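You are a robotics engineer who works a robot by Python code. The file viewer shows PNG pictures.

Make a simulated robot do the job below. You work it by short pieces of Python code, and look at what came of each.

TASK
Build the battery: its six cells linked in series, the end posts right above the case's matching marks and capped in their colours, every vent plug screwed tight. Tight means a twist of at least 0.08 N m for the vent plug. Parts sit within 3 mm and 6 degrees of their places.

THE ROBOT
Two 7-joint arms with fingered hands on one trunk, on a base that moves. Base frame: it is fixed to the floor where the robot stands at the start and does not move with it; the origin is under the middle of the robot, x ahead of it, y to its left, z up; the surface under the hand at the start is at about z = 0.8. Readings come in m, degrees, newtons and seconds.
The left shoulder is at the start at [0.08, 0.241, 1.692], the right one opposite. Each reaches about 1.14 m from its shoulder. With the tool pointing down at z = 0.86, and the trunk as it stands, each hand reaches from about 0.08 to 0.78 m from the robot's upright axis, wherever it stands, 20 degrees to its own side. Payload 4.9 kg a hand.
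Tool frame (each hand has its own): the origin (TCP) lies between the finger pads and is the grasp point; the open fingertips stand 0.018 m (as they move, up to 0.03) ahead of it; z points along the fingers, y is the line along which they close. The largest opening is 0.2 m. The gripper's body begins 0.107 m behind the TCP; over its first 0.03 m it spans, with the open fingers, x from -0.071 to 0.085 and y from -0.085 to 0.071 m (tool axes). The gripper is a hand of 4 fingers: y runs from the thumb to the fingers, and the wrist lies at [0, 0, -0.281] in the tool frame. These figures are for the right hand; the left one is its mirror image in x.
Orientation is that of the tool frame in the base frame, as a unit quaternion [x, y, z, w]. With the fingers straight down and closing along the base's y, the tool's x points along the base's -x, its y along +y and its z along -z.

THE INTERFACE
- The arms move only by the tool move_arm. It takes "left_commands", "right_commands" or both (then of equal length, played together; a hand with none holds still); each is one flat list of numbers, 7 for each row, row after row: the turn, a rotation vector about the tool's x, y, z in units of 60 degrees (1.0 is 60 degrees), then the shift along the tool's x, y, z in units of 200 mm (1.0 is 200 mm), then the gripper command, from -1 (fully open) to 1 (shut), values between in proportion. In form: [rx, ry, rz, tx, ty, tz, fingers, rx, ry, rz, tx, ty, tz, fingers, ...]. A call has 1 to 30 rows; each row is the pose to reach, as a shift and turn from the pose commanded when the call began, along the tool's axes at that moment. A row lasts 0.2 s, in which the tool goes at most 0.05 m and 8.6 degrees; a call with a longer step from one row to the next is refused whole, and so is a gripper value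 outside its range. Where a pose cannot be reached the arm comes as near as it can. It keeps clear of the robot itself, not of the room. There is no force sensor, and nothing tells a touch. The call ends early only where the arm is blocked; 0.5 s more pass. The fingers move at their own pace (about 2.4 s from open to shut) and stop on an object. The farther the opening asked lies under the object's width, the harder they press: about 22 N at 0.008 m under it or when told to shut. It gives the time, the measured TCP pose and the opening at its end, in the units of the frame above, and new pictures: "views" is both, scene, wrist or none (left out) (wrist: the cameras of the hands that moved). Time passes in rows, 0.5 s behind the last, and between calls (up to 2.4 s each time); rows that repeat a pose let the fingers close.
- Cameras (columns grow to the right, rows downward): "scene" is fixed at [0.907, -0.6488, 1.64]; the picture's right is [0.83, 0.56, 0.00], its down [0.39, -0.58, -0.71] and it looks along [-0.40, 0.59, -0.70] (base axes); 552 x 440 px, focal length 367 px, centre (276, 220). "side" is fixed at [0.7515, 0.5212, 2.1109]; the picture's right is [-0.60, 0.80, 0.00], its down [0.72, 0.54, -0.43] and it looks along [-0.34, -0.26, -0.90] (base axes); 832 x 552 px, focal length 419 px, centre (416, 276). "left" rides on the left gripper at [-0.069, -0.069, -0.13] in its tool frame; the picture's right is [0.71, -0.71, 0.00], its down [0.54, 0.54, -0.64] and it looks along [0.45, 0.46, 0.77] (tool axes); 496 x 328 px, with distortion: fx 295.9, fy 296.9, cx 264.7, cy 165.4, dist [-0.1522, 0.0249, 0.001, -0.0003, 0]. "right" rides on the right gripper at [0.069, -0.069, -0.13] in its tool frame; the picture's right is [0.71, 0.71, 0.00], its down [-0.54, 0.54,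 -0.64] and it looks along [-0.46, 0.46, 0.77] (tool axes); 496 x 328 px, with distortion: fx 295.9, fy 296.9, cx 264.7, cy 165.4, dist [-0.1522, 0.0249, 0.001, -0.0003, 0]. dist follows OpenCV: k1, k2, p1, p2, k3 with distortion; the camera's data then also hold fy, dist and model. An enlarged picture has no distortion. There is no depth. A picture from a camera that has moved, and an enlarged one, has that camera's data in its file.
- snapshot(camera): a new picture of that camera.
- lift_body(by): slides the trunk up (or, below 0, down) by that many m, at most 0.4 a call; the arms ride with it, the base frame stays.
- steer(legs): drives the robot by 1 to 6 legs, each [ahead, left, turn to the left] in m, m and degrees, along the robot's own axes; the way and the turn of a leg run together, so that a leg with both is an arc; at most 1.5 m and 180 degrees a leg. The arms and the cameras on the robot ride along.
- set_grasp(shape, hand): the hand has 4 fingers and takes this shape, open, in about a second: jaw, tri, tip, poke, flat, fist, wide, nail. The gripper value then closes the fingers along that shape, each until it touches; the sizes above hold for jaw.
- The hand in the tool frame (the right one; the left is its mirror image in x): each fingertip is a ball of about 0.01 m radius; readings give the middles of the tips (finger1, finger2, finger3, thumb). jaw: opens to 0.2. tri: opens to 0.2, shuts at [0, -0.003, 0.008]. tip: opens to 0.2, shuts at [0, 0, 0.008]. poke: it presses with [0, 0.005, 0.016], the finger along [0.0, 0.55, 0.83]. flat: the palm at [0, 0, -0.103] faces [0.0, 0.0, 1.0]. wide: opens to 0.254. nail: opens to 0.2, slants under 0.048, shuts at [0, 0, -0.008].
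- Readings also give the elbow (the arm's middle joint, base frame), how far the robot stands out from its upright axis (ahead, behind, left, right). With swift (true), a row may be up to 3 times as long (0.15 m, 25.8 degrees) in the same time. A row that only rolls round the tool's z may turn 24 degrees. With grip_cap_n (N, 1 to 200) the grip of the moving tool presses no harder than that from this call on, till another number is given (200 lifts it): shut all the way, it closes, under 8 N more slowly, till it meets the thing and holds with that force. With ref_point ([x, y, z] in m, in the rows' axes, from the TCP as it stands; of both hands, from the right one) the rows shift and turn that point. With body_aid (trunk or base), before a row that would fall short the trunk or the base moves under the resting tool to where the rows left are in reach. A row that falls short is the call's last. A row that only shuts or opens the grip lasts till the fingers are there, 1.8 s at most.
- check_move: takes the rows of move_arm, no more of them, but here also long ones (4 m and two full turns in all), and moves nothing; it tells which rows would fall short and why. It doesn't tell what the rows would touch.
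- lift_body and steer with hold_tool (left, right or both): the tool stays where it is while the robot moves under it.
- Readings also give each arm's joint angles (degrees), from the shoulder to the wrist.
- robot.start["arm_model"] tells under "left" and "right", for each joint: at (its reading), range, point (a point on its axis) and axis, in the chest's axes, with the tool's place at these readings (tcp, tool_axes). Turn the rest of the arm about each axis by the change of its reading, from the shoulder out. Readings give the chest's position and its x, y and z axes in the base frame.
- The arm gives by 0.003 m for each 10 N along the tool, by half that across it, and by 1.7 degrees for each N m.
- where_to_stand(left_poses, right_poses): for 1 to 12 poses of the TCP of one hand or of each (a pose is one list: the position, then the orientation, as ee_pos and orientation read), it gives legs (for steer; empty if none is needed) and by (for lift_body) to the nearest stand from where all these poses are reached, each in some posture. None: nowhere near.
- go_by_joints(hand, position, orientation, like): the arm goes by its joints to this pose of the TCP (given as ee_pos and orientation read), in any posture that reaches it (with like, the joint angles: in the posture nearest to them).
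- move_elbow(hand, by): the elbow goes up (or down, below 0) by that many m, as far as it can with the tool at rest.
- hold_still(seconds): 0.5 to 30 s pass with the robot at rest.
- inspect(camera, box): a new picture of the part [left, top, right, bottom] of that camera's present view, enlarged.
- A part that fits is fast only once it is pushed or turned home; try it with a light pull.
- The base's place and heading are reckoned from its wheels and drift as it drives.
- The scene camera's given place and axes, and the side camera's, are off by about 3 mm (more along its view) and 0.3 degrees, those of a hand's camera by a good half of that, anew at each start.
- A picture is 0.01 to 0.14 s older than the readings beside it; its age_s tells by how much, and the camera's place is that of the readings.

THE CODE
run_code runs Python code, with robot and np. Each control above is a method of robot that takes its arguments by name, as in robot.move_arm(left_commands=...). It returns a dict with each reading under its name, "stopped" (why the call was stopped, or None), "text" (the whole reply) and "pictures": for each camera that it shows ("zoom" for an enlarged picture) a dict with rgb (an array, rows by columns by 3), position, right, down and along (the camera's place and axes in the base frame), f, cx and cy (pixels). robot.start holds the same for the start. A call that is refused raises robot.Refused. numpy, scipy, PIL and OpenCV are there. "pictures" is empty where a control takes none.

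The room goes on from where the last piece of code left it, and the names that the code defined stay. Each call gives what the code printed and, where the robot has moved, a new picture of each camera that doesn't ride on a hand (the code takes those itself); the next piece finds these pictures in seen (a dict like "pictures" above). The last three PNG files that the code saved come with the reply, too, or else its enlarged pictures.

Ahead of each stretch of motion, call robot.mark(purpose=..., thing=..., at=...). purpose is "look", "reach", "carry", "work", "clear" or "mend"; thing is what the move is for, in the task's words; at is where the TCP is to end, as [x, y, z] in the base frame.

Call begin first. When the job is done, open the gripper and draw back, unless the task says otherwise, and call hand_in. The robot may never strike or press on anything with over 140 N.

Request:
begin()

```text
The code runs in /workdir/runs/start0.
t: 0.0
left_ee_pos: [0.5751, 0.509, 1.1332]
left_orientation: [0.0, 1.0, -0.002, -0.001]
left_grip_width: 0.1996
left_shape: jaw
left_fingertips: [[-0.1102, -0.0001, 0.0079], [0.0002, 0.11, 0.0084], [0.1103, 0.0004, 0.0079], [0.0007, -0.1093, 0.008]]
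left_joint angles: [23.8, 16.8, 6.0, 98.8, -1.8, -115.3, 59.7]
left_elbow: [0.2334, 0.3135, 1.2781]
right_ee_pos: [0.6594, -0.1541, 1.0759]
right_orientation: [0.0, 1.0, -0.002, 0.0]
right_grip_width: 0.1999
right_shape: jaw
right_fingertips: [[0.1088, -0.0007, 0.0071], [0.0004, 0.1096, 0.0088], [-0.1089, 0.0005, 0.0078], [0.0, -0.1101, 0.008]]
right_joint angles: [-1.7, 17.6, -8.6, 89.5, 2.7, -106.7, -79.3]
right_elbow: [0.2542, -0.2313, 1.2803]
trunk travel left (down, up): [-0.71, 0.13]
robot x, y, heading: [-0.0023, 0.0022, -0.1]
stands out: [0.78, 0.3, 0.631, 0.32]
chest position: [0.0058, 0.0022, 1.6932]
chest axes: [[1.0, 0.0, -0.0039], [0.0, 1.0, -0.001], [0.0039, 0.001, 1.0]]
at 0 s; pictures: scene, side
```

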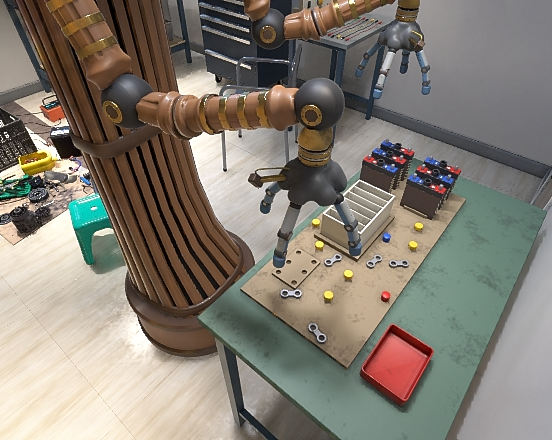

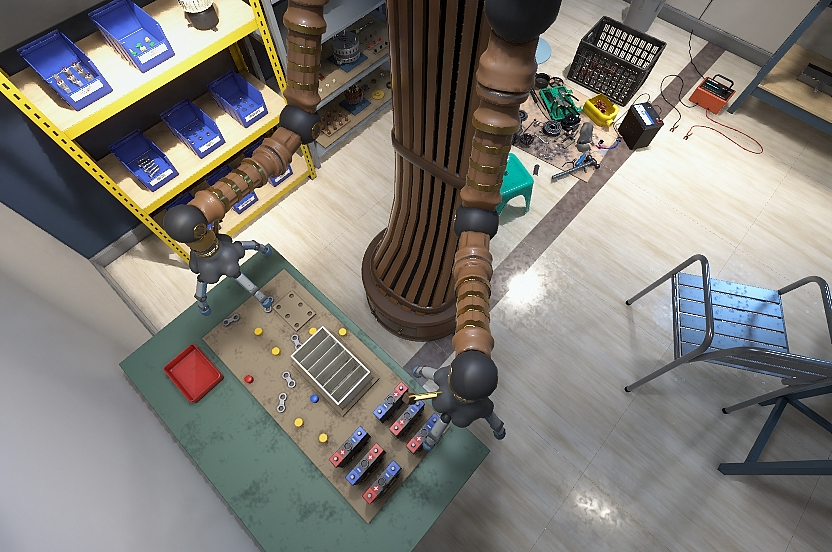

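```python
print(robot.start.keys())
print(robot.start['text'] if 'text' in robot.start else '')
print(robot.start['arm_model'])
import os
print(os.getcwd())
r=robot.inspect(camera='side',box=[190,260,470,530])
print(r['pictures']['zoom']['rgb'].shape, {k:v for k,v in r['pictures']['zoom'].items() if k!='rgb'})
r2=robot.inspect(camera='scene',box=[235,130,475,380])
print(r2['pictures']['zoom']['rgb'].shape, {k:v for k,v in r2['pictures']['zoom'].items() if k!='rgb'})
```

```text
dict_keys(['stopped', 'text', 't', 'left_ee_pos', 'left_orientation', 'left_grip_width', 'left_shape', 'left_fingertips', 'left_joint angles', 'left_elbow', 'right_ee_pos', 'right_orientation', 'right_grip_width', 'right_shape', 'right_fingertips', 'right_joint angles', 'right_elbow', 'trunk travel left (down, up)', 'robot x, y, heading', 'stands out', 'chest position', 'chest axes', 'pictures', 'arm_model'])
t: 0.0
left_ee_pos: [0.5751, 0.509, 1.1332]
left_orientation: [0.0, 1.0, -0.002, -0.001]
left_grip_width: 0.1996
left_shape: jaw
left_fingertips: [[-0.1102, -0.0001, 0.0079], [0.0002, 0.11, 0.0084], [0.1103, 0.0004, 0.0079], [0.0007, -0.1093, 0.008]]
left_joint angles: [23.8, 16.8, 6.0, 98.8, -1.8, -115.3, 59.7]
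left_elbow: [0.2334, 0.3135, 1.2781]
right_ee_pos: [0.6594, -0.1541, 1.0759]
right_orientation: [0.0, 1.0, -0.002, 0.0]
right_grip_width: 0.1999
right_shape: jaw
right_fingertips: [[0.1088, -0.0007, 0.0071], [0.0004, 0.1096, 0.0088], [-0.1089, 0.0005, 0.0078], [0.0, -0.1101, 0.008]]
right_joint angles: [-1.7, 17.6, -8.6, 89.5, 2.7, -106.7, -79.3]
right_elbow: [0.2542, -0.2313, 1.2803]
trunk travel left (down, up): [-0.71, 0.13]
robot x, y, heading: [-0.0023, 0.0022, -0.1]
stands out: [0.78, 0.3, 0.631, 0.32]
chest position: [0.0058, 0.0022, 1.6932]
chest axes: [[1.0, 0.0, -0.0039], [0.0, 1.0, -0.001], [0.0039, 0.001, 1.0]]
{'left': {'at': [23.78, 16.77, 5.97, 98.77, -1.82, -115.3, 59.72], 'range': [[-107.0, 107.0], [-66.0, 124.0], [-147.0, 147.0], [2.0, 147.0], [-164.0, 164.0], [-115.0, 115.0], [-172.0, 172.0]], 'point': [[0.073, 0.2392, 0.111], [0.0735, 0.2393, 0.0007], [0.1094, 0.255, -0.1276], [0.2275, 0.3115, -0.415], [0.3464, 0.3795, -0.3951], [0.5648, 0.5074, -0.2735], [0.5653, 0.5074, -0.3435]], 'axis': [[-0.0039, -0.001, 1.0], [0.4032, -0.9151, 0.0007], [-0.2677, -0.1173, 0.9563], [0.4921, -0.87, 0.0311], [-0.7779, -0.4554, -0.433], [0.5042, -0.8636, 0.0024], [-0.0067, -0.0011, 1.0]], 'slides': [False, False, False, False, False, False, False], 'tcp': [0.5667, 0.5077, -0.5542], 'tool_axes': [[-1.0, 0.0, -0.0067], [0.0, 1.0, 0.0011], [0.0067, 0.0011, -1.0]]}, 'right': {'at': [-1.69, 17.63, -8.62, 89.48, 2.69, -106.74, -79.3], 'range': [[-107.0, 107.0], [-66.0, 124.0], [-147.0, 147.0], [2.0, 147.0], [-164.0, 164.0], [-115.0, 115.0], [-172.0, 172.0]], 'point': [[0.073, -0.2427, 0.1105], [0.0735, -0.2426, 0.0002], [0.1146, -0.2413, -0.1275], [0.2492, -0.2309, -0.4129], [0.3856, -0.2071, -0.4135], [0.6492, -0.1573, -0.3309], [0.6497, -0.1572, -0.4009]], 'axis': [[0.0039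, 0.001, -1.0], [0.0295, -0.9996, -0.0009], [0.3064, 0.0099, -0.9519], [0.1718, -0.9841, 0.0451], [0.939, 0.1774, 0.2945], [0.1856, -0.9826, 0.0002], [0.0067, 0.001, -1.0]], 'slides': [False, False, False, False, False, False, False], 'tcp': [0.6511, -0.157, -0.6116], 'tool_axes': [[-1.0, 0.0002, -0.0067], [0.0002, 1.0, 0.001], [0.0067, 0.001, -1.0]]}}
/workdir/runs/start0
(552, 832, 3) {'position': array([0.7515, 0.5212, 2.1109]), 'right': array([-0.5979,  0.8016,  0.    ]), 'down': array([ 0.7248,  0.5406, -0.4272]), 'along': array([-0.3424, -0.2554, -0.9042]), 'f': 856.2, 'cx': 591.8, 'cy': 32.7, 'age_s': 0.104}
(440, 552, 3) {'position': array([ 0.907 , -0.6488,  1.64  ]), 'right': array([0.8305, 0.557 , 0.    ]), 'down': array([ 0.392 , -0.5845, -0.7105]), 'along': array([-0.3957,  0.59  , -0.7037]), 'f': 646.6, 'cx': 137.0, 'cy': 158.4, 'age_s': 0.101}
at 0 s; pictures: 002_zoom.png, 003_zoom.png
```

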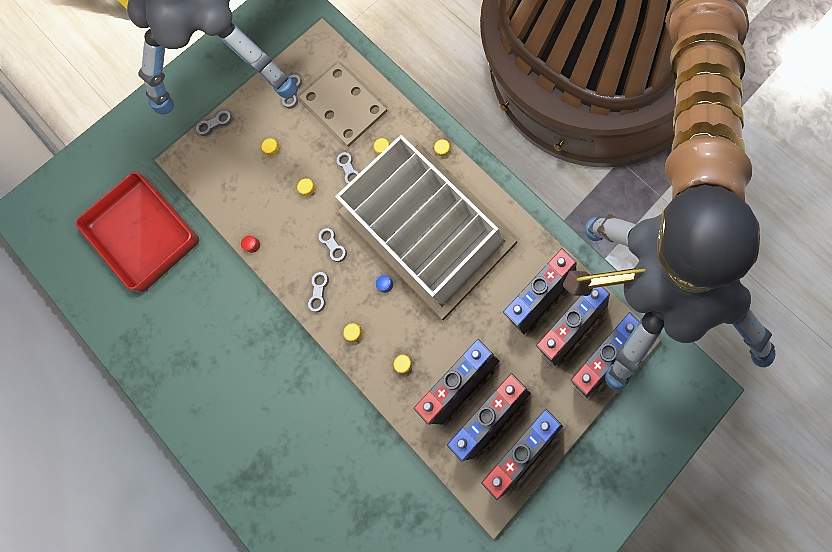

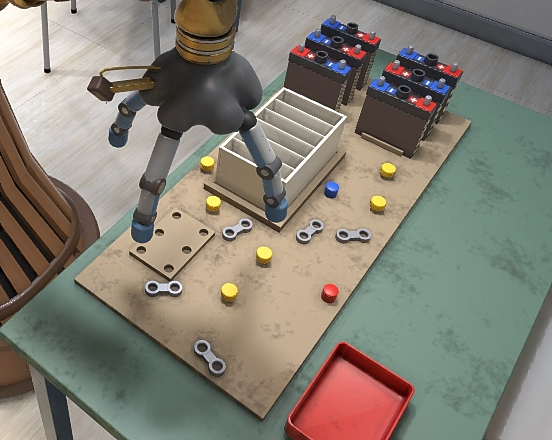

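```python
from PIL import Image
Z={}
def zoom(cam,box,name=None):
    r=robot.inspect(camera=cam,box=[int(b) for b in box])
    p=r['pictures']['zoom']
    if name: Z[name]=p
    return p
zoom('side',[275,315,395,425],'s_case')
zoom('scene',[310,172,410,268],'c_case')
zoom('side',[320,372,450,512],'s_cells')
```

```text
at 0 s; pictures: 004_zoom.png, 005_zoom.png, 006_zoom.png
```

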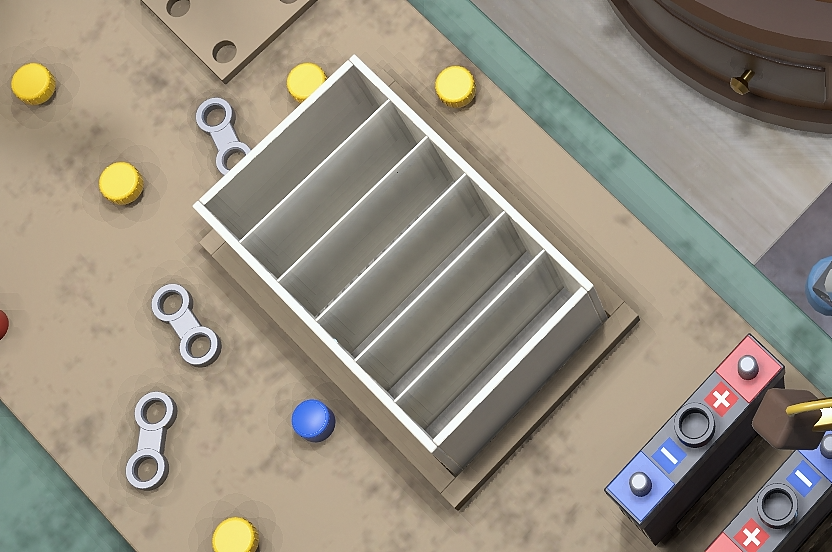

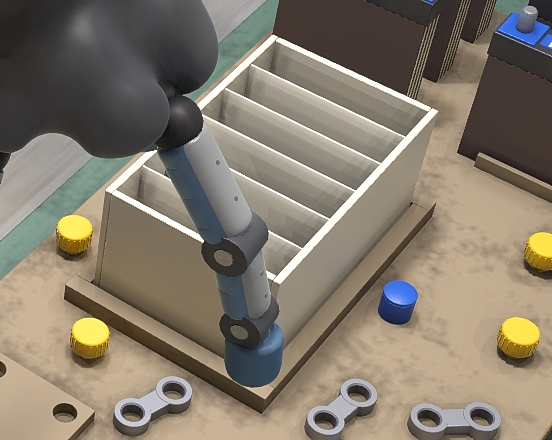

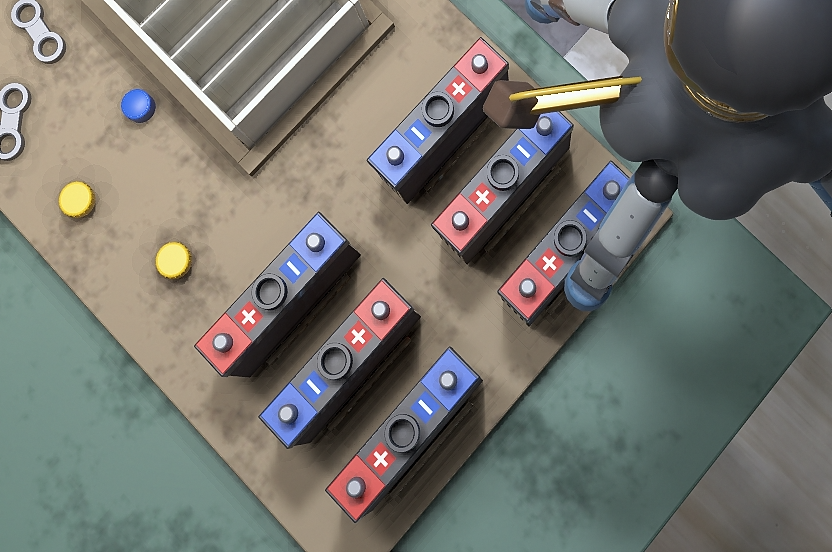

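```python
def save(p,name):
    Image.fromarray(np.asarray(p['rgb']).astype(np.uint8)).save(name)
for c in ['left','right']:
    r=robot.snapshot(camera=c)
    p=r['pictures'][c]
    Z[c+'0']=p
    print({k:v for k,v in p.items() if k!='rgb'})
    save(p,c+'0.png')
```

```text
{'position': array([0.6452, 0.4403, 1.2611]), 'right': array([-0.7081, -0.7061,  0.002 ]), 'down': array([-0.5387,  0.542 ,  0.6449]), 'along': array([-0.4566,  0.4556, -0.7642]), 'f': 295.9, 'cx': 264.7, 'cy': 165.4, 'fy': 296.9, 'dist': array([-0.1522,  0.0249,  0.001 , -0.0003,  0.    ]), 'model': 'radial', 'age_s': 0.117}
{'position': array([ 0.5917, -0.2234,  1.2054]), 'right': array([-0.7069,  0.7073,  0.0013]), 'down': array([0.5425, 0.541 , 0.6427]), 'along': array([ 0.4539,  0.4549, -0.7661]), 'f': 295.9, 'cx': 264.7, 'cy': 165.4, 'fy': 296.9, 'dist': array([-0.1522,  0.0249,  0.001 , -0.0003,  0.    ]), 'model': 'radial', 'age_s': 0.128}
at 0 s; pictures: left0.png, right0.png
```

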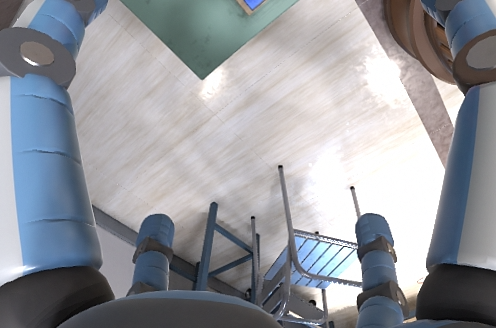

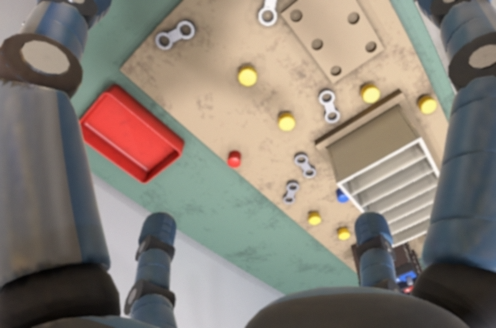

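```python
zoom('scene',[290,250,382,323],'c_mid')
zoom('scene',[345,215,437,288],'c_mid2')
zoom('scene',[385,150,477,223],'c_cells')
```

```text
at 0 s; pictures: 009_zoom.png, 010_zoom.png, 011_zoom.png
```

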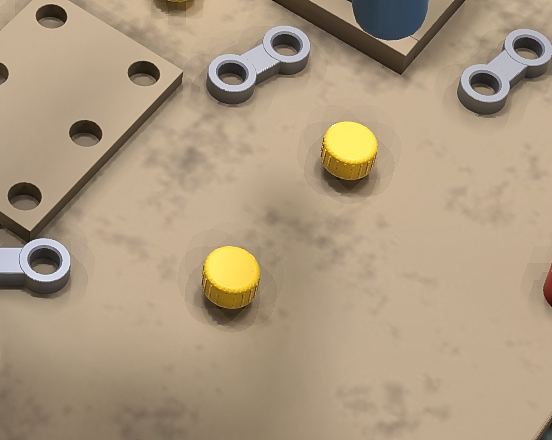

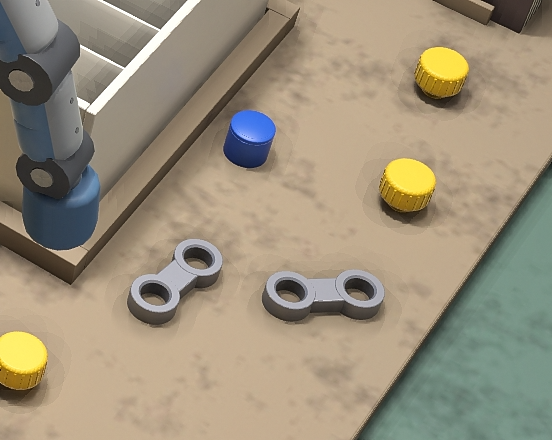

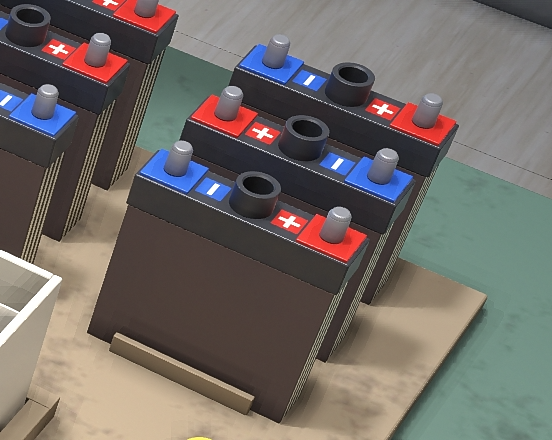

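```python
import cv2
from scipy.spatial.transform import Rotation as Rot
from scipy.optimize import least_squares
np.set_printoptions(precision=4,suppress=True,linewidth=160)
def ray(p,u,v):
    if 'dist' in p and p.get('dist') is not None:
        K=np.array([[p['f'],0,p['cx']],[0,p['fy'],p['cy']],[0,0,1.]])
        xy=cv2.undistortPoints(np.array([[[u,v]]],float),K,np.array(p['dist']))[0,0]
    else:
        xy=[(u-p['cx'])/p['f'],(v-p['cy'])/p.get('fy',p['f'])]
    d=np.array(p['along'])+xy[0]*np.array(p['right'])+xy[1]*np.array(p['down'])
    return np.array(p['position'],float),d/np.linalg.norm(d)
def onz(p,u,v,z):
    o,d=ray(p,u,v); return o+d*(z-o[2])/d[2]
def proj(p,X):
    X=np.atleast_2d(X)-np.array(p['position'])
    x=X@np.array(p['right']);y=X@np.array(p['down']);z=X@np.array(p['along'])
    x=x/z;y=y/z
    if p.get('dist') is not None:
        k1,k2,p1,p2,k3=p['dist'];r2=x*x+y*y;f=1+k1*r2+k2*r2*r2
        x,y=x*f+2*p1*x*y+p2*(r2+2*x*x),y*f+p1*(r2+2*y*y)+2*p2*x*y
    return np.c_[p['cx']+p['f']*x,p['cy']+p.get('fy',p['f'])*y]
def tri(*obs):
    A=np.zeros((3,3));b=np.zeros(3);rs=[]
    for p,u,v in obs:
        o,d=ray(p,u,v);M=np.eye(3)-np.outer(d,d);A+=M;b+=M@o;rs.append((o,M))
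    X=np.linalg.solve(A,b)
    return X,max(np.linalg.norm(M@(X-o)) for o,M in rs)
S=Z['s_case'];C=Z['c_case']
print('case corners')
for a,b in [((354,55),(107,190)),((193,206),(276,286)),((435,453),(438,112)),((593,288),(275,35))]:
    print(tri((S,*a),(C,*b)))
print('base')
print(tri((S,199,241),(C,263,397)),tri((S,456,509),(C,435,203)))
print('blue cap',tri((S,312,419),(C,399,294)))
print('plug',tri((S,456,85),(C,73,228)),tri((S,306,81),(C,89,332)))
```

```text
case corners
(array([0.5967, 0.0576, 0.9135]), np.float64(0.001033069222057673))
(array([0.7193, 0.0434, 0.911 ]), np.float64(0.0020872009364378617))
(array([0.7407, 0.2472, 0.9106]), np.float64(0.0010788659958790067))
(array([0.6184, 0.2597, 0.9125]), np.float64(0.0013159581616552863))
base
(array([0.731 , 0.0295, 0.83  ]), np.float64(0.001960164745587392)) (array([0.7555, 0.2584, 0.8257]), np.float64(0.0020565056778564686))
blue cap (array([0.7681, 0.1577, 0.8309]), np.float64(0.0019147048882479554))
plug (array([0.5616, 0.091 , 0.8321]), np.float64(0.0019327732422511985)) (array([0.6167, 0.0136, 0.8334]), np.float64(0.0017832112688944723))
at 0 s; pictures: none, as the robot has not moved
```

```python
zoom('side',[210,280,349,372],'s_a')
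zoom('side',[225,360,364,452],'s_b')
zoom('scene',[262,280,354,353],'c_d')
```

```text
at 0 s; pictures: 012_zoom.png, 013_zoom.png, 014_zoom.png
```

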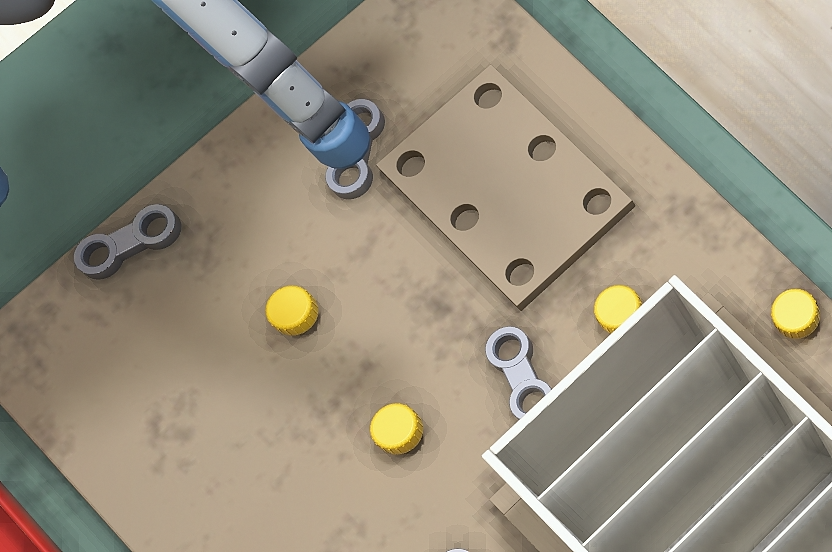

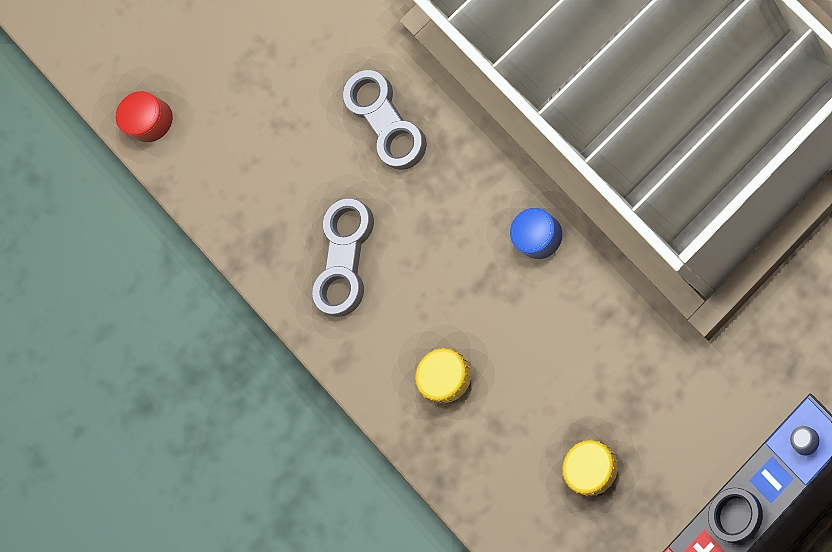

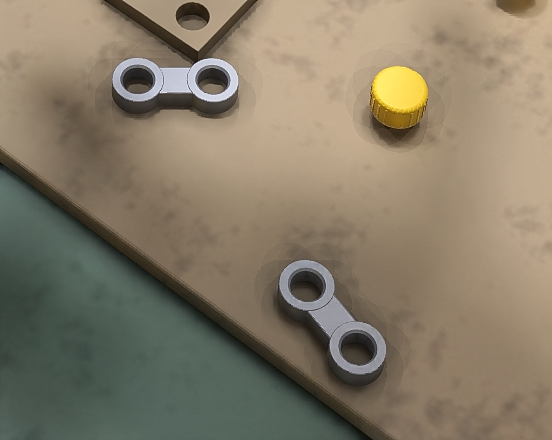

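```python
zoom('side',[300,418,439,510],'s_cellsA')
zoom('side',[335,372,474,464],'s_cellsB')
zoom('scene',[345,128,437,201],'c_cellsB')
```

```text
at 0 s; pictures: 015_zoom.png, 016_zoom.png, 017_zoom.png
```

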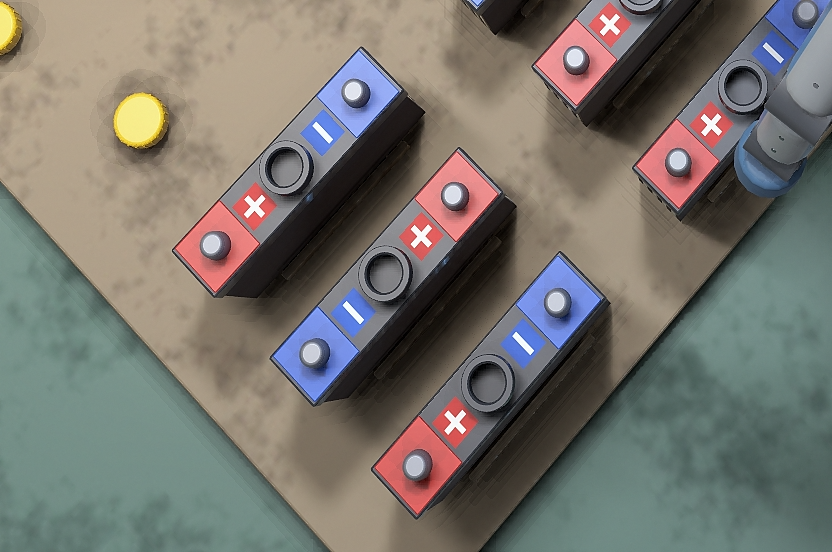

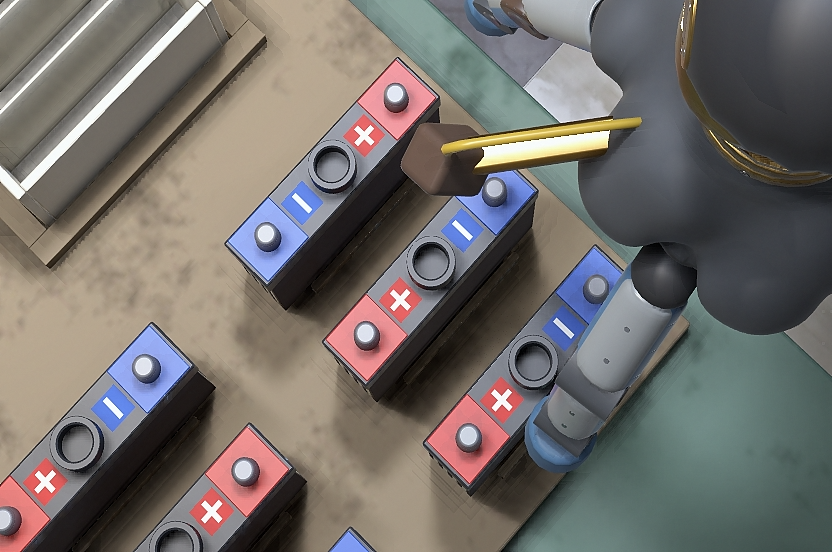

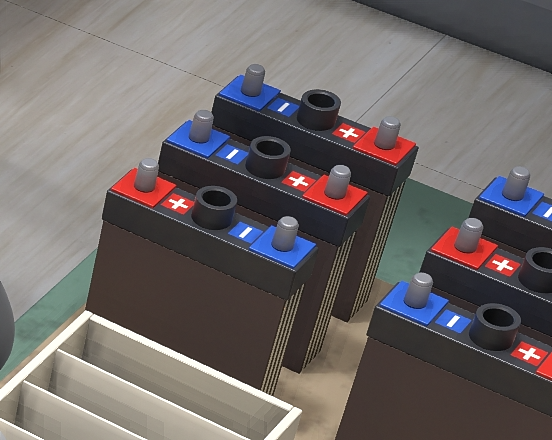

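```python
SA=Z['s_cellsA'];SB=Z['s_cellsB'];CA=Z['c_cells'];CB=Z['c_cellsB']
def T(n,*o):
    X,e=tri(*o);print(n,X,round(e*1000,1));return X
print('far row (x large)')
T('A1 neck',(SA,286,167),(CA,257,186));T('A1 blue',(SA,355,91),(CA,181,147));T('A1 red',(SA,213,245),(CA,339,214))
T('A2 neck',(SA,384,273),(CA,306,129));T('A2 red',(SA,454,194),(CA,231,92));T('A2 blue',(SA,313,353),(CA,387,155))
T('A3 neck',(SA,487,383),(CA,352,75));T('A3 blue',(SA,557,301),(CA,280,41));T('A3 red',(SA,416,466),(CA,433,100))
print('near row')
T('B1 neck',(SB,331,165),(CB,215,200));T('B1 red',(SB,396,95),(CB,148,164));T('B1 blue',(SB,266,236),(CB,288,222))
T('B2 neck',(SB,430,262),(CB,269,150));T('B2 blue',(SB,495,190),(CB,203,116));T('B2 red',(SB,365,335),(CB,340,171))
T('B3 neck',(SB,533,362),(CB,320,102));T('B3 blue',(SB,596,288),(CB,255,70));T('B3 red',(SB,468,437),(CB,390,123))
print('A1 lid corners')
a=T('c1',(SA,361,46),(CA,133,177));b=T('c2',(SA,172,251),(CA,350,265));c=T('c3',(SA,216,297),(CA,369,238));d=T('c4',(SA,403,90),(CA,156,152))
print(np.linalg.norm(a-b),np.linalg.norm(b-c))
# vertical extents
def onvert(p,u,v,xy):
    o,d=ray(p,u,v); t=np.dot(np.array(xy)-o[:2],d[:2])/np.dot(d[:2],d[:2]); return o+t*d
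print('lid bottom',onvert(CA,341,291,b[:2]),'cell bottom',onvert(CA,284,423,b[:2]),onvert(CA,88,333,a[:2]))
print('board corner',T('bc',(Z['s_cells'],380,560),(CA,487,294)))
```

```text
far row (x large)
A1 neck [0.8031 0.3393 0.9371] 1.6
A1 blue [0.7612 0.3439 0.9409] 1.7
A1 red [0.8448 0.3351 0.9407] 2.0
A2 neck [0.8098 0.4004 0.9374] 1.8
A2 red [0.7676 0.405  0.941 ] 1.9
A2 blue [0.8512 0.3965 0.9408] 1.7
A3 neck [0.8162 0.4621 0.9374] 2.0
A3 blue [0.7744 0.4665 0.9407] 1.5
A3 red [0.8581 0.4581 0.9407] 1.5
near row
B1 neck [0.6448 0.3554 0.9369] 1.8
B1 red [0.6029 0.3605 0.941 ] 1.8
B1 blue [0.6867 0.3518 0.9415] 2.0
B2 neck [0.6514 0.4169 0.9367] 1.8
B2 blue [0.6095 0.422  0.9406] 1.8
B2 red [0.693  0.4129 0.941 ] 2.2
B3 neck [0.6577 0.4788 0.9366] 1.9
B3 blue [0.6162 0.483  0.9408] 2.1
B3 red [0.6994 0.4744 0.9404] 2.0
A1 lid corners
c1 [0.7452 0.331  0.9226] 1.8
c2 [0.859 0.32  0.925] 1.5
c3 [0.8611 0.3472 0.9244] 1.7
c4 [0.7481 0.358  0.9229] 1.9
0.11440052043203756 0.0272917324478862
lid bottom [0.8584 0.3199 0.908 ] cell bottom [0.8578 0.3199 0.8145] [0.7457 0.3311 0.8136]
bc [0.9086 0.4937 0.8077] 13.0
board corner [0.9086 0.4937 0.8077]
at 0 s; pictures: none, as the robot has not moved
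```

```python
zoom('scene',[245,130,380,275],'c_rh')
zoom('scene',[350,10,442,100],'c_lh')
zoom('side',[170,200,300,320],'s_rh')
```

```text
at 0 s; pictures: 018_zoom.png, 019_zoom.png, 020_zoom.png
```

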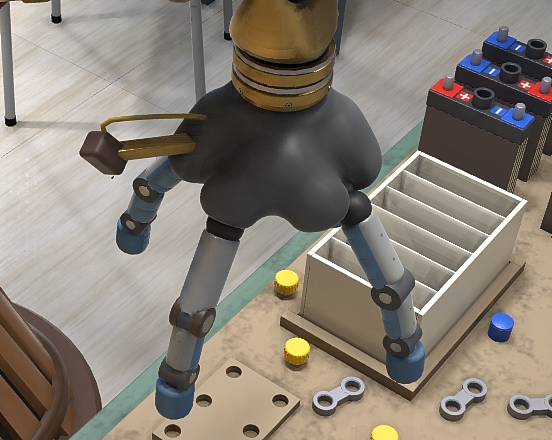

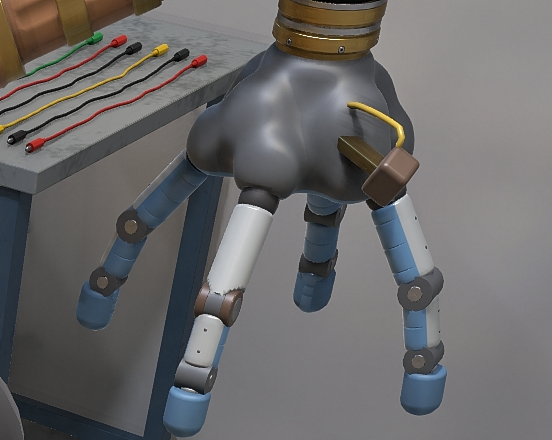

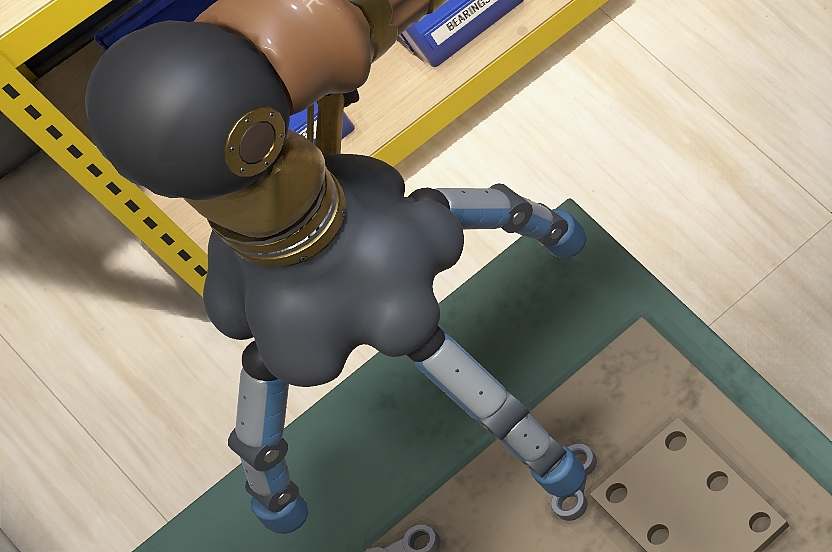

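```python
Sa=Z['s_a'];Sb=Z['s_b'];Cm=Z['c_mid'];Cm2=Z['c_mid2'];Cd=Z['c_d']
print('plugs')
T('P1',(Sa,292,308),(Cm,231,267));T('P2',(Sa,396,427),(Cm,349,141));T('P3',(Sb,442,374),(Cm2,408,177));T('P4',(Sb,589,467),(Cm2,442,64))
print('caps');T('blue',(Sb,535,231),(Cm2,252,127));print(onz(Sb,140,115,0.831))
print('links')
a=T('L1a',(Sb,367,91),(Cm2,153,292));b=T('L1b',(Sb,400,143),(Cm2,199,257));print(np.linalg.norm(a-b))
a=T('L2a',(Sb,347,221),(Cm2,289,289));b=T('L2b',(Sb,336,290),(Cm2,360,287));print(np.linalg.norm(a-b))
a=T('L3a',(Sa,507,347),(Cm,231,72));b=T('L3b',(Sa,531,400),(Cm,287,43));print(np.linalg.norm(a-b))
a=T('L4a',(Sa,96,254),(Cd,357,347));b=T('L4b',(Sa,155,224),(Cd,306,285));print(np.linalg.norm(a-b))
a=T('L5a',(Sa,361,118),(Cd,137,78));b=T('L5b',(Sa,348,176),(Cd,214,78));print(np.linalg.norm(a-b))
s0=robot.start['pictures']['side'];c0=robot.start['pictures']['scene']
print('table corners',T('t',(s0,268,244),(c0,199,318)),onz(s0,489,450,0.8),onz(s0,120,364,0.8))
def quat_yaw(psi):
    # tool y axis at base angle psi (deg), z down
    y=np.array([np.cos(np.radians(psi)),np.sin(np.radians(psi)),0]);z=np.array([0,0,-1.]);x=np.cross(y,z)
    return Rot.from_matrix(np.c_[x,y,z])
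def pose(p,psi): return list(map(float,p))+list(map(float,quat_yaw(psi).as_quat()))
print(robot.where_to_stand(left_poses=[pose([0.816,0.462,0.92],-6),pose([0.645,0.355,1.06],-6),pose([0.66,0.07,1.06],-6),pose([0.66,0.07,0.92],-6)],
   right_poses=[pose([0.865,0.0,0.825],90),pose([0.85,0.27,0.825],90),pose([0.56,0.09,0.825],90),pose([0.67,0.24,0.99],90)])['text'])
```

```text
plugs
P1 [ 0.7204 -0.1239  0.8335] 1.6
P2 [ 0.7332 -0.034   0.8331] 1.9
P3 [0.8444 0.1681 0.8322] 2.0
P4 [0.833  0.2535 0.8322] 2.2
caps
blue [0.7681 0.1581 0.8313] 1.7
[ 0.847  -0.0407  0.831 ]
links
L1a [0.7681 0.0397 0.8234] 1.7
L1b [0.7773 0.0716 0.8234] 1.3
0.03324435491024065
L2a [0.8206 0.0772 0.8233] 1.8
L2b [0.8479 0.0965 0.8238] 1.7
0.03340928336749668
L3a [ 0.6671 -0.0216  0.8241] 1.7
L3b [0.6808 0.0088 0.8243] 1.5
0.033297520852669814
L4a [ 0.762  -0.2353  0.8242] 1.6
L4b [ 0.7314 -0.2228  0.8237] 1.4
0.03308051211917059
L5a [ 0.6205 -0.1776  0.824 ] 1.4
L5b [ 0.6488 -0.1588  0.8241] 1.7
0.034003569992032266
t [ 0.4707 -0.3507  0.8011] 0.6
table corners [ 0.4707 -0.3507  0.8011] [0.5752 0.6532 0.8   ] [ 1.0581 -0.413   0.8   ]
legs: [[0.15, 0.225, 0.0]]
by: -0.5
at 0 s; pictures: scene, side
```

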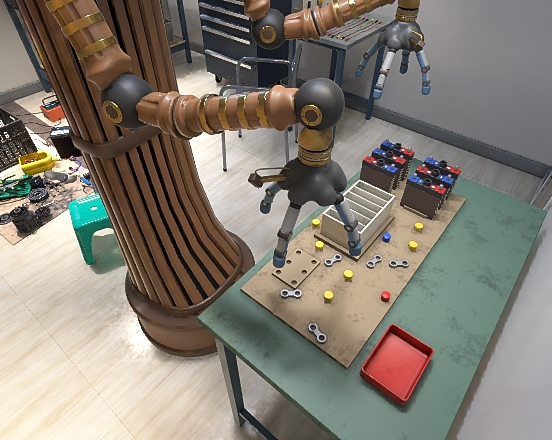

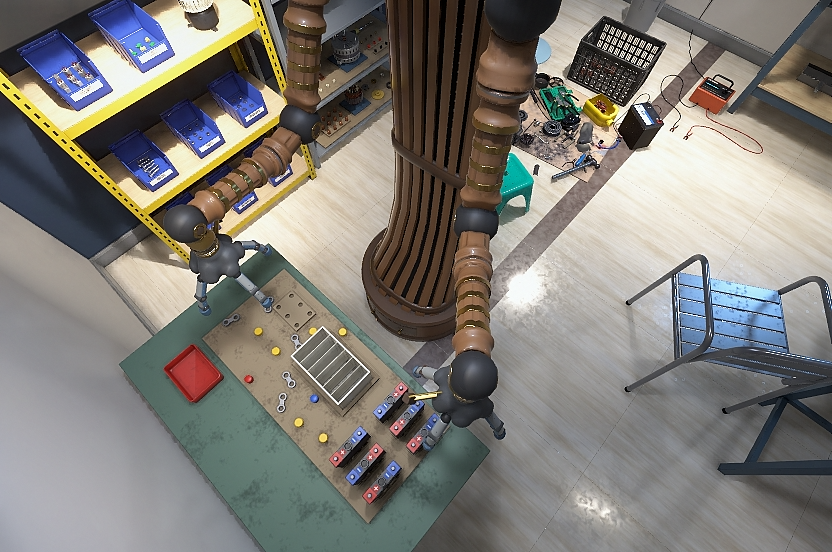

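```python
AM=robot.start['arm_model']
def fk(side,q):
    m=AM[side];R=np.eye(3);t=np.zeros(3)
    pts=[]
    for i in range(7):
        p=np.array(m['point'][i]);a=np.array(m['axis'][i]);a=a/np.linalg.norm(a)
        pts.append(R@p+t)
        Ri=Rot.from_rotvec(a*np.radians(q[i]-m['at'][i])).as_matrix()
        t=R@(p-Ri@p)+t;R=R@Ri
    return R@np.array(m['tcp'])+t,R@np.array(m['tool_axes']).T,pts
def ik(side,p,Rm,chest,q0=None,w=0.0005):
    m=AM[side];rg=np.array(m['range']);q0=np.array(m['at'] if q0 is None else q0,float)
    q0=np.clip(q0,rg[:,0]+1,rg[:,1]-1)
    pc=np.array(p)-np.array(chest)
    def f(q):
        a,b,_=fk(side,q)
        return np.r_[(a-pc)*100,Rot.from_matrix(b.T@Rm).as_rotvec()*30,w*(q-q0)]
    s=least_squares(f,q0,bounds=(rg[:,0],rg[:,1]))
    return s.x,np.linalg.norm(s.fun[:3])*10
for side in ['left','right']:
    pts=np.array(AM[side]['point']);print(np.linalg.norm(pts[3]-pts[1]),np.linalg.norm(pts[5]-pts[3]))
Lp=[([0.816,0.462,0.915],-6),([0.645,0.355,1.07],-6),([0.658,0.479,1.07],-6),([0.66,0.07,1.06],-6),([0.66,0.07,0.92],-6),([0.833,0.25,0.83],0),([0.844,0.168,0.83],0)]
Rp=[([0.847,-0.04,0.83],90),([0.835,0.087,0.825],90),([0.844,0.168,0.83],90),([0.833,0.25,0.83],90),([0.56,0.09,0.83],90),([0.56,0.09,0.98],90),([0.62,0.07,0.99],90),([0.67,0.24,0.94],90),([0.635,-0.17,0.825],90)]
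for dx,dy,dz in [(0.17,0.1,0),(0.17,0.1,-0.08),(0.17,0.12,-0.14),(0.15,0.05,-0.15)]:
    ch=np.array([0.0058+dx,0.0022+dy,1.6932+dz]);print('stand',dx,dy,dz)
    for side,PP in [('left',Lp),('right',Rp)]:
        for p,psi in PP:
            q,e=ik(side,p,quat_yaw(psi).as_matrix(),ch);print(' ',side,p,np.round(q),round(e,1))
```

```text
0.44914956306335196 0.414934151402364
0.44906457219424467 0.4148987346329222
stand 0.17 0.1 0
  left [0.816, 0.462, 0.915] [ 20.  17. -12.  67.   3. -84. -15.] 0.0
  left [0.645, 0.355, 1.07] [   6.   -6.   -4.  116.   -0. -111.   -8.] 0.0
  left [0.658, 0.479, 1.07] [  17.   -2.    2.  112.    0. -110.  -25.] 0.0
  left [0.66, 0.07, 1.06] [  -9.    6.  -27.  102.    3. -108.   31.] 0.0
  left [0.66, 0.07, 0.92] [-10.   5. -27.  84.   3. -89.  30.] 0.0
  left [0.833, 0.25, 0.83] [ -2.  25. -13.  43.   6. -68.  12.] 0.0
  left [0.844, 0.168, 0.83] [-13.  32. -10.  31.   6. -63.  19.] 0.0
  right [0.847, -0.04, 0.83] [ -6.  28.  -8.  38.   4. -66. -78.] 0.0
  right [0.835, 0.087, 0.825] [-19.  36.  -8.  22.   5. -58. -67.] 0.0
  right [0.844, 0.168, 0.83] [-26.  43. -11.  11.   9. -52. -61.] 16.3
  right [0.833, 0.25, 0.83] [-32.  44. -15.  11.  13. -51. -54.] 33.2
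  right [0.56, 0.09, 0.83] [-11.  -7. -22.  83.  -3. -77. -57.] 0.0
  right [0.56, 0.09, 0.98] [-11. -10. -22. 107.  -4. -98. -58.] 0.0
  right [0.62, 0.07, 0.99] [-10.  -4. -18. 103.  -1. -99. -62.] 0.0
  right [0.67, 0.24, 0.94] [-28.  15. -19.  74.   5. -88. -44.] 0.0
  right [0.635, -0.17, 0.825] [  4.  -6.   0.  82.  -0. -76. -94.] 0.0
stand 0.17 0.1 -0.08
  left [0.816, 0.462, 0.915] [ 21.  16. -12.  80.   3. -96. -15.] 0.0
  left [0.645, 0.355, 1.07] [  96.  -26.  -76.  124.  -29. -115.  -40.] 0.0
  left [0.658, 0.479, 1.07] [ 107.  -15.  -79.  122.  -17. -115.  -42.] 13.1
  left [0.66, 0.07, 1.06] [  25.   21.  -72.  110.   22. -115.   49.] 0.0
  left [0.66, 0.07, 0.92] [  -9.    5.  -27.   95.    3. -100.   30.] 0.0
  left [0.833, 0.25, 0.83] [  2.  20. -16.  63.   6. -82.  13.] 0.0
  left [0.844, 0.168, 0.83] [ -7.  24. -16.  56.   7. -80.  21.] 0.0
  right [0.847, -0.04, 0.83] [ -4.  22.  -9.  60.   3. -81. -78.] 0.0
  right [0.835, 0.087, 0.825] [-15.  26. -11.  53.   5. -78. -66.] 0.0
  right [0.844, 0.168, 0.83] [-24.  34.  -9.  39.   6. -74. -60.] 0.0
  right [0.833, 0.25, 0.83] [-33.  47.  -7.  15.   6. -62. -55.] 0.0
  right [0.56, 0.09, 0.83] [-11.  -9. -21.  97.  -3. -88. -58.] 0.0
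  right [0.56, 0.09, 0.98] [ -12.   -8.  -22.  117.   -3. -109.  -57.] 0.0
  right [0.62, 0.07, 0.99] [ -11.   -2.  -18.  113.   -1. -110.  -61.] 0.0
  right [0.67, 0.24, 0.94] [ -27.   15.  -19.   85.    5. -100.  -44.] 0.0
  right [0.635, -0.17, 0.825] [  4.  -9.   1.  96.   0. -88. -94.] 0.0
stand 0.17 0.12 -0.14
  left [0.816, 0.462, 0.915] [  20.   16.  -13.   88.    4. -104.  -13.] 0.0
  left [0.645, 0.355, 1.07] [ 103.  -39.  -82.  129.  -44. -115.  -51.] 0.0
  left [0.658, 0.479, 1.07] [ -92.  -39.   87.  125.   44. -115.   22.] 0.0
  left [0.66, 0.07, 1.06] [  23.   35.  -78.  113.   39. -115.   65.] 0.0
  left [0.66, 0.07, 0.92] [ -10.    8.  -28.  100.    4. -107.   33.] 0.0
  left [0.833, 0.25, 0.83] [  2.  19. -18.  73.   6. -91.  15.] 0.0
  left [0.844, 0.168, 0.83] [ -7.  24. -18.  66.   7. -89.  23.] 0.0
  right [0.847, -0.04, 0.83] [ -2.  20.  -9.  71.   3. -91. -80.] 0.0
  right [0.835, 0.087, 0.825] [-12.  23. -11.  66.   4. -89. -68.] 0.0
  right [0.844, 0.168, 0.83] [-20.  29. -11.  57.   5. -86. -61.] 0.0
  right [0.833, 0.25, 0.83] [-28.  35. -10.  47.   6. -82. -55.] 0.0
  right [0.56, 0.09, 0.83] [-10. -11. -20. 107.  -4. -96. -61.] 0.0
  right [0.56, 0.09, 0.98] [  40.  -18.  -63.  124.  -18. -115.  -76.] 0.0
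  right [0.62, 0.07, 0.99] [  67.  -20.  -81.  120.  -22. -115.  -87.] 0.0
  right [0.67, 0.24, 0.94] [ -25.   15.  -19.   94.    5. -108.  -45.] 0.0
  right [0.635, -0.17, 0.825] [  5.  -9.   2. 104.   0. -96. -97.] 0.0
stand 0.15 0.05 -0.15
  left [0.816, 0.462, 0.915] [  26.   21.  -13.   82.    5. -103.  -18.] 0.0
  left [0.645, 0.355, 1.07] [ 107.  -33.  -83.  130.  -38. -115.  -52.] 20.3
  left [0.658, 0.479, 1.07] [  88.   40.  -86.  119.   45. -115.   13.] 0.0
  left [0.66, 0.07, 1.06] [  35.   38.  -82.  116.   42. -115.   61.] 0.0
  left [0.66, 0.07, 0.92] [  -5.    5.  -24.  104.    3. -109.   24.] 0.0
  left [0.833, 0.25, 0.83] [  7.  20. -16.  72.   5. -92.   8.] 0.0
  left [0.844, 0.168, 0.83] [ -1.  24. -17.  67.   7. -90.  16.] 0.0
  right [0.847, -0.04, 0.83] [ -8.  24. -10.  65.   4. -90. -74.] 0.0
  right [0.835, 0.087, 0.825] [-19.  30. -11.  56.   5. -86. -62.] 0.0
  right [0.844, 0.168, 0.83] [-27.  39.  -9.  42.   6. -80. -57.] 0.0
  right [0.833, 0.25, 0.83] [-35.  53.  -6.  15.   6. -68. -53.] 0.0
  right [0.56, 0.09, 0.83] [-15.  -3. -24. 101.  -1. -98. -51.] 0.0
  right [0.56, 0.09, 0.98] [  60.  -20.  -87.  118.  -22. -115.  -72.] 0.0
  right [0.62, 0.07, 0.99] [  33.   22.  -81.  113.   24. -115.  -33.] 0.0
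  right [0.67, 0.24, 0.94] [ -33.   23.  -16.   84.    7. -106.  -41.] 0.0
  right [0.635, -0.17, 0.825] [  1.  -7.  -4. 104.  -0. -97. -88.] 0.0
at 0 s; pictures: none, as the robot has not moved
```

```python
robot.mark(purpose='reach',thing='cells',at=[0.745,0.609,1.133])
r=robot.steer(legs=[[0.17,0.10,0]],hold_tool='right')
print(r['text'])
```

```text
t: 4.4
left_ee_pos: [0.7487, 0.6101, 1.1322]
left_orientation: [0.001, 1.0, -0.002, -0.002]
left_grip_width: 0.1996
left_shape: jaw
left_fingertips: [[-0.1102, -0.0001, 0.0079], [0.0002, 0.11, 0.0084], [0.1103, 0.0004, 0.0079], [0.0007, -0.1093, 0.008]]
left_joint angles: [23.8, 16.9, 6.0, 98.5, -1.8, -115.3, 59.7]
left_elbow: [0.4014, 0.4157, 1.2745]
right_ee_pos: [0.6588, -0.1552, 1.0756]
right_orientation: [0.001, 1.0, -0.002, 0.0]
right_grip_width: 0.1999
right_shape: jaw
right_fingertips: [[0.1088, -0.0007, 0.0071], [0.0004, 0.1096, 0.0088], [-0.1089, 0.0005, 0.0078], [0.0, -0.1101, 0.008]]
right_joint angles: [6.1, -4.4, -3.8, 116.3, -0.4, -111.8, -92.4]
right_elbow: [0.2579, -0.1381, 1.2421]
trunk travel left (down, up): [-0.71, 0.13]
robot x, y, heading: [0.1705, 0.1019, -0.1]
stands out: [0.696, 0.3, 0.631, 0.375]
chest position: [0.1767, 0.1044, 1.6927]
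chest axes: [[1.0, -0.0027, -0.0035], [0.0027, 1.0, -0.0013], [0.0035, 0.0013, 1.0]]
at 4 s; pictures: scene, side
```

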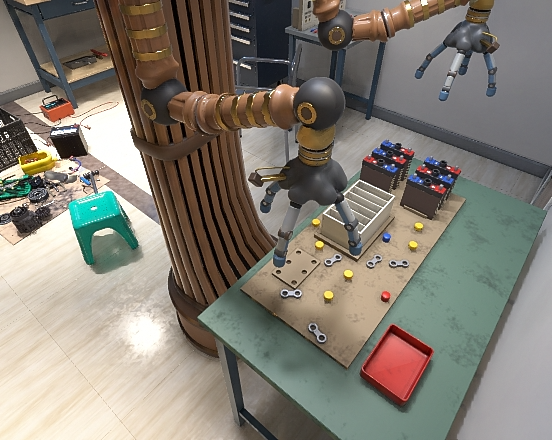

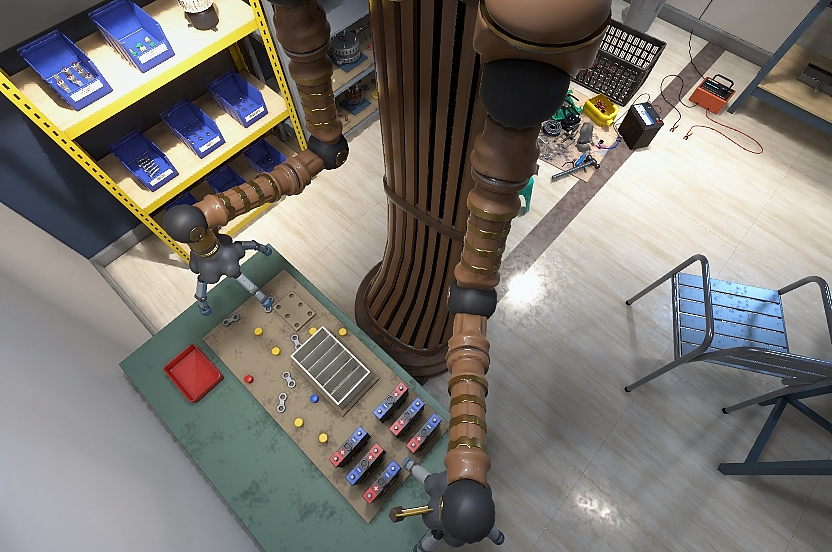

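```python
ST={'last':r}
Z['r1_a']=zoom('right',[130,0,460,220])
robot.mark(purpose='reach',thing='cells',at=[0.7487,0.6101,1.1322])
r=robot.set_grasp(shape='tip',hand='left');print(r['text'])
ST['last']=r
zoom('scene',[400,5,515,105],'c_lh2')
```

```text
t: 5.3
left_ee_pos: [0.7466, 0.6085, 1.1338]
left_orientation: [0.002, 1.0, -0.001, -0.001]
left_grip_width: 0.1996
left_shape: tip
left_fingertips: [[-0.1408, -0.0005, -0.009], [0.0002, 0.11, 0.0084], [0.1418, -0.0002, -0.0093], [0.0007, -0.1093, 0.008]]
left_joint angles: [23.8, 16.9, 6.0, 98.5, -1.8, -115.3, 59.7]
left_elbow: [0.4014, 0.4157, 1.2745]
right_ee_pos: [0.6599, -0.1558, 1.0758]
right_orientation: [0.002, 1.0, -0.001, -0.002]
right_grip_width: 0.1999
right_shape: jaw
right_fingertips: [[0.1088, -0.0007, 0.0071], [0.0004, 0.1096, 0.0088], [-0.1089, 0.0005, 0.0078], [0.0, -0.1101, 0.008]]
right_joint angles: [6.1, -4.3, -3.8, 116.2, -0.4, -111.8, -92.4]
right_elbow: [0.2581, -0.1358, 1.2437]
trunk travel left (down, up): [-0.71, 0.13]
robot x, y, heading: [0.1704, 0.1018, -0.1]
stands out: [0.73, 0.3, 0.63, 0.376]
chest position: [0.1755, 0.1017, 1.6927]
chest axes: [[1.0, -0.0027, -0.003], [0.0027, 1.0, -0.0007], [0.003, 0.0007, 1.0]]
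at 5 s; pictures: scene, side, 025_zoom.png, 027_zoom.png
```

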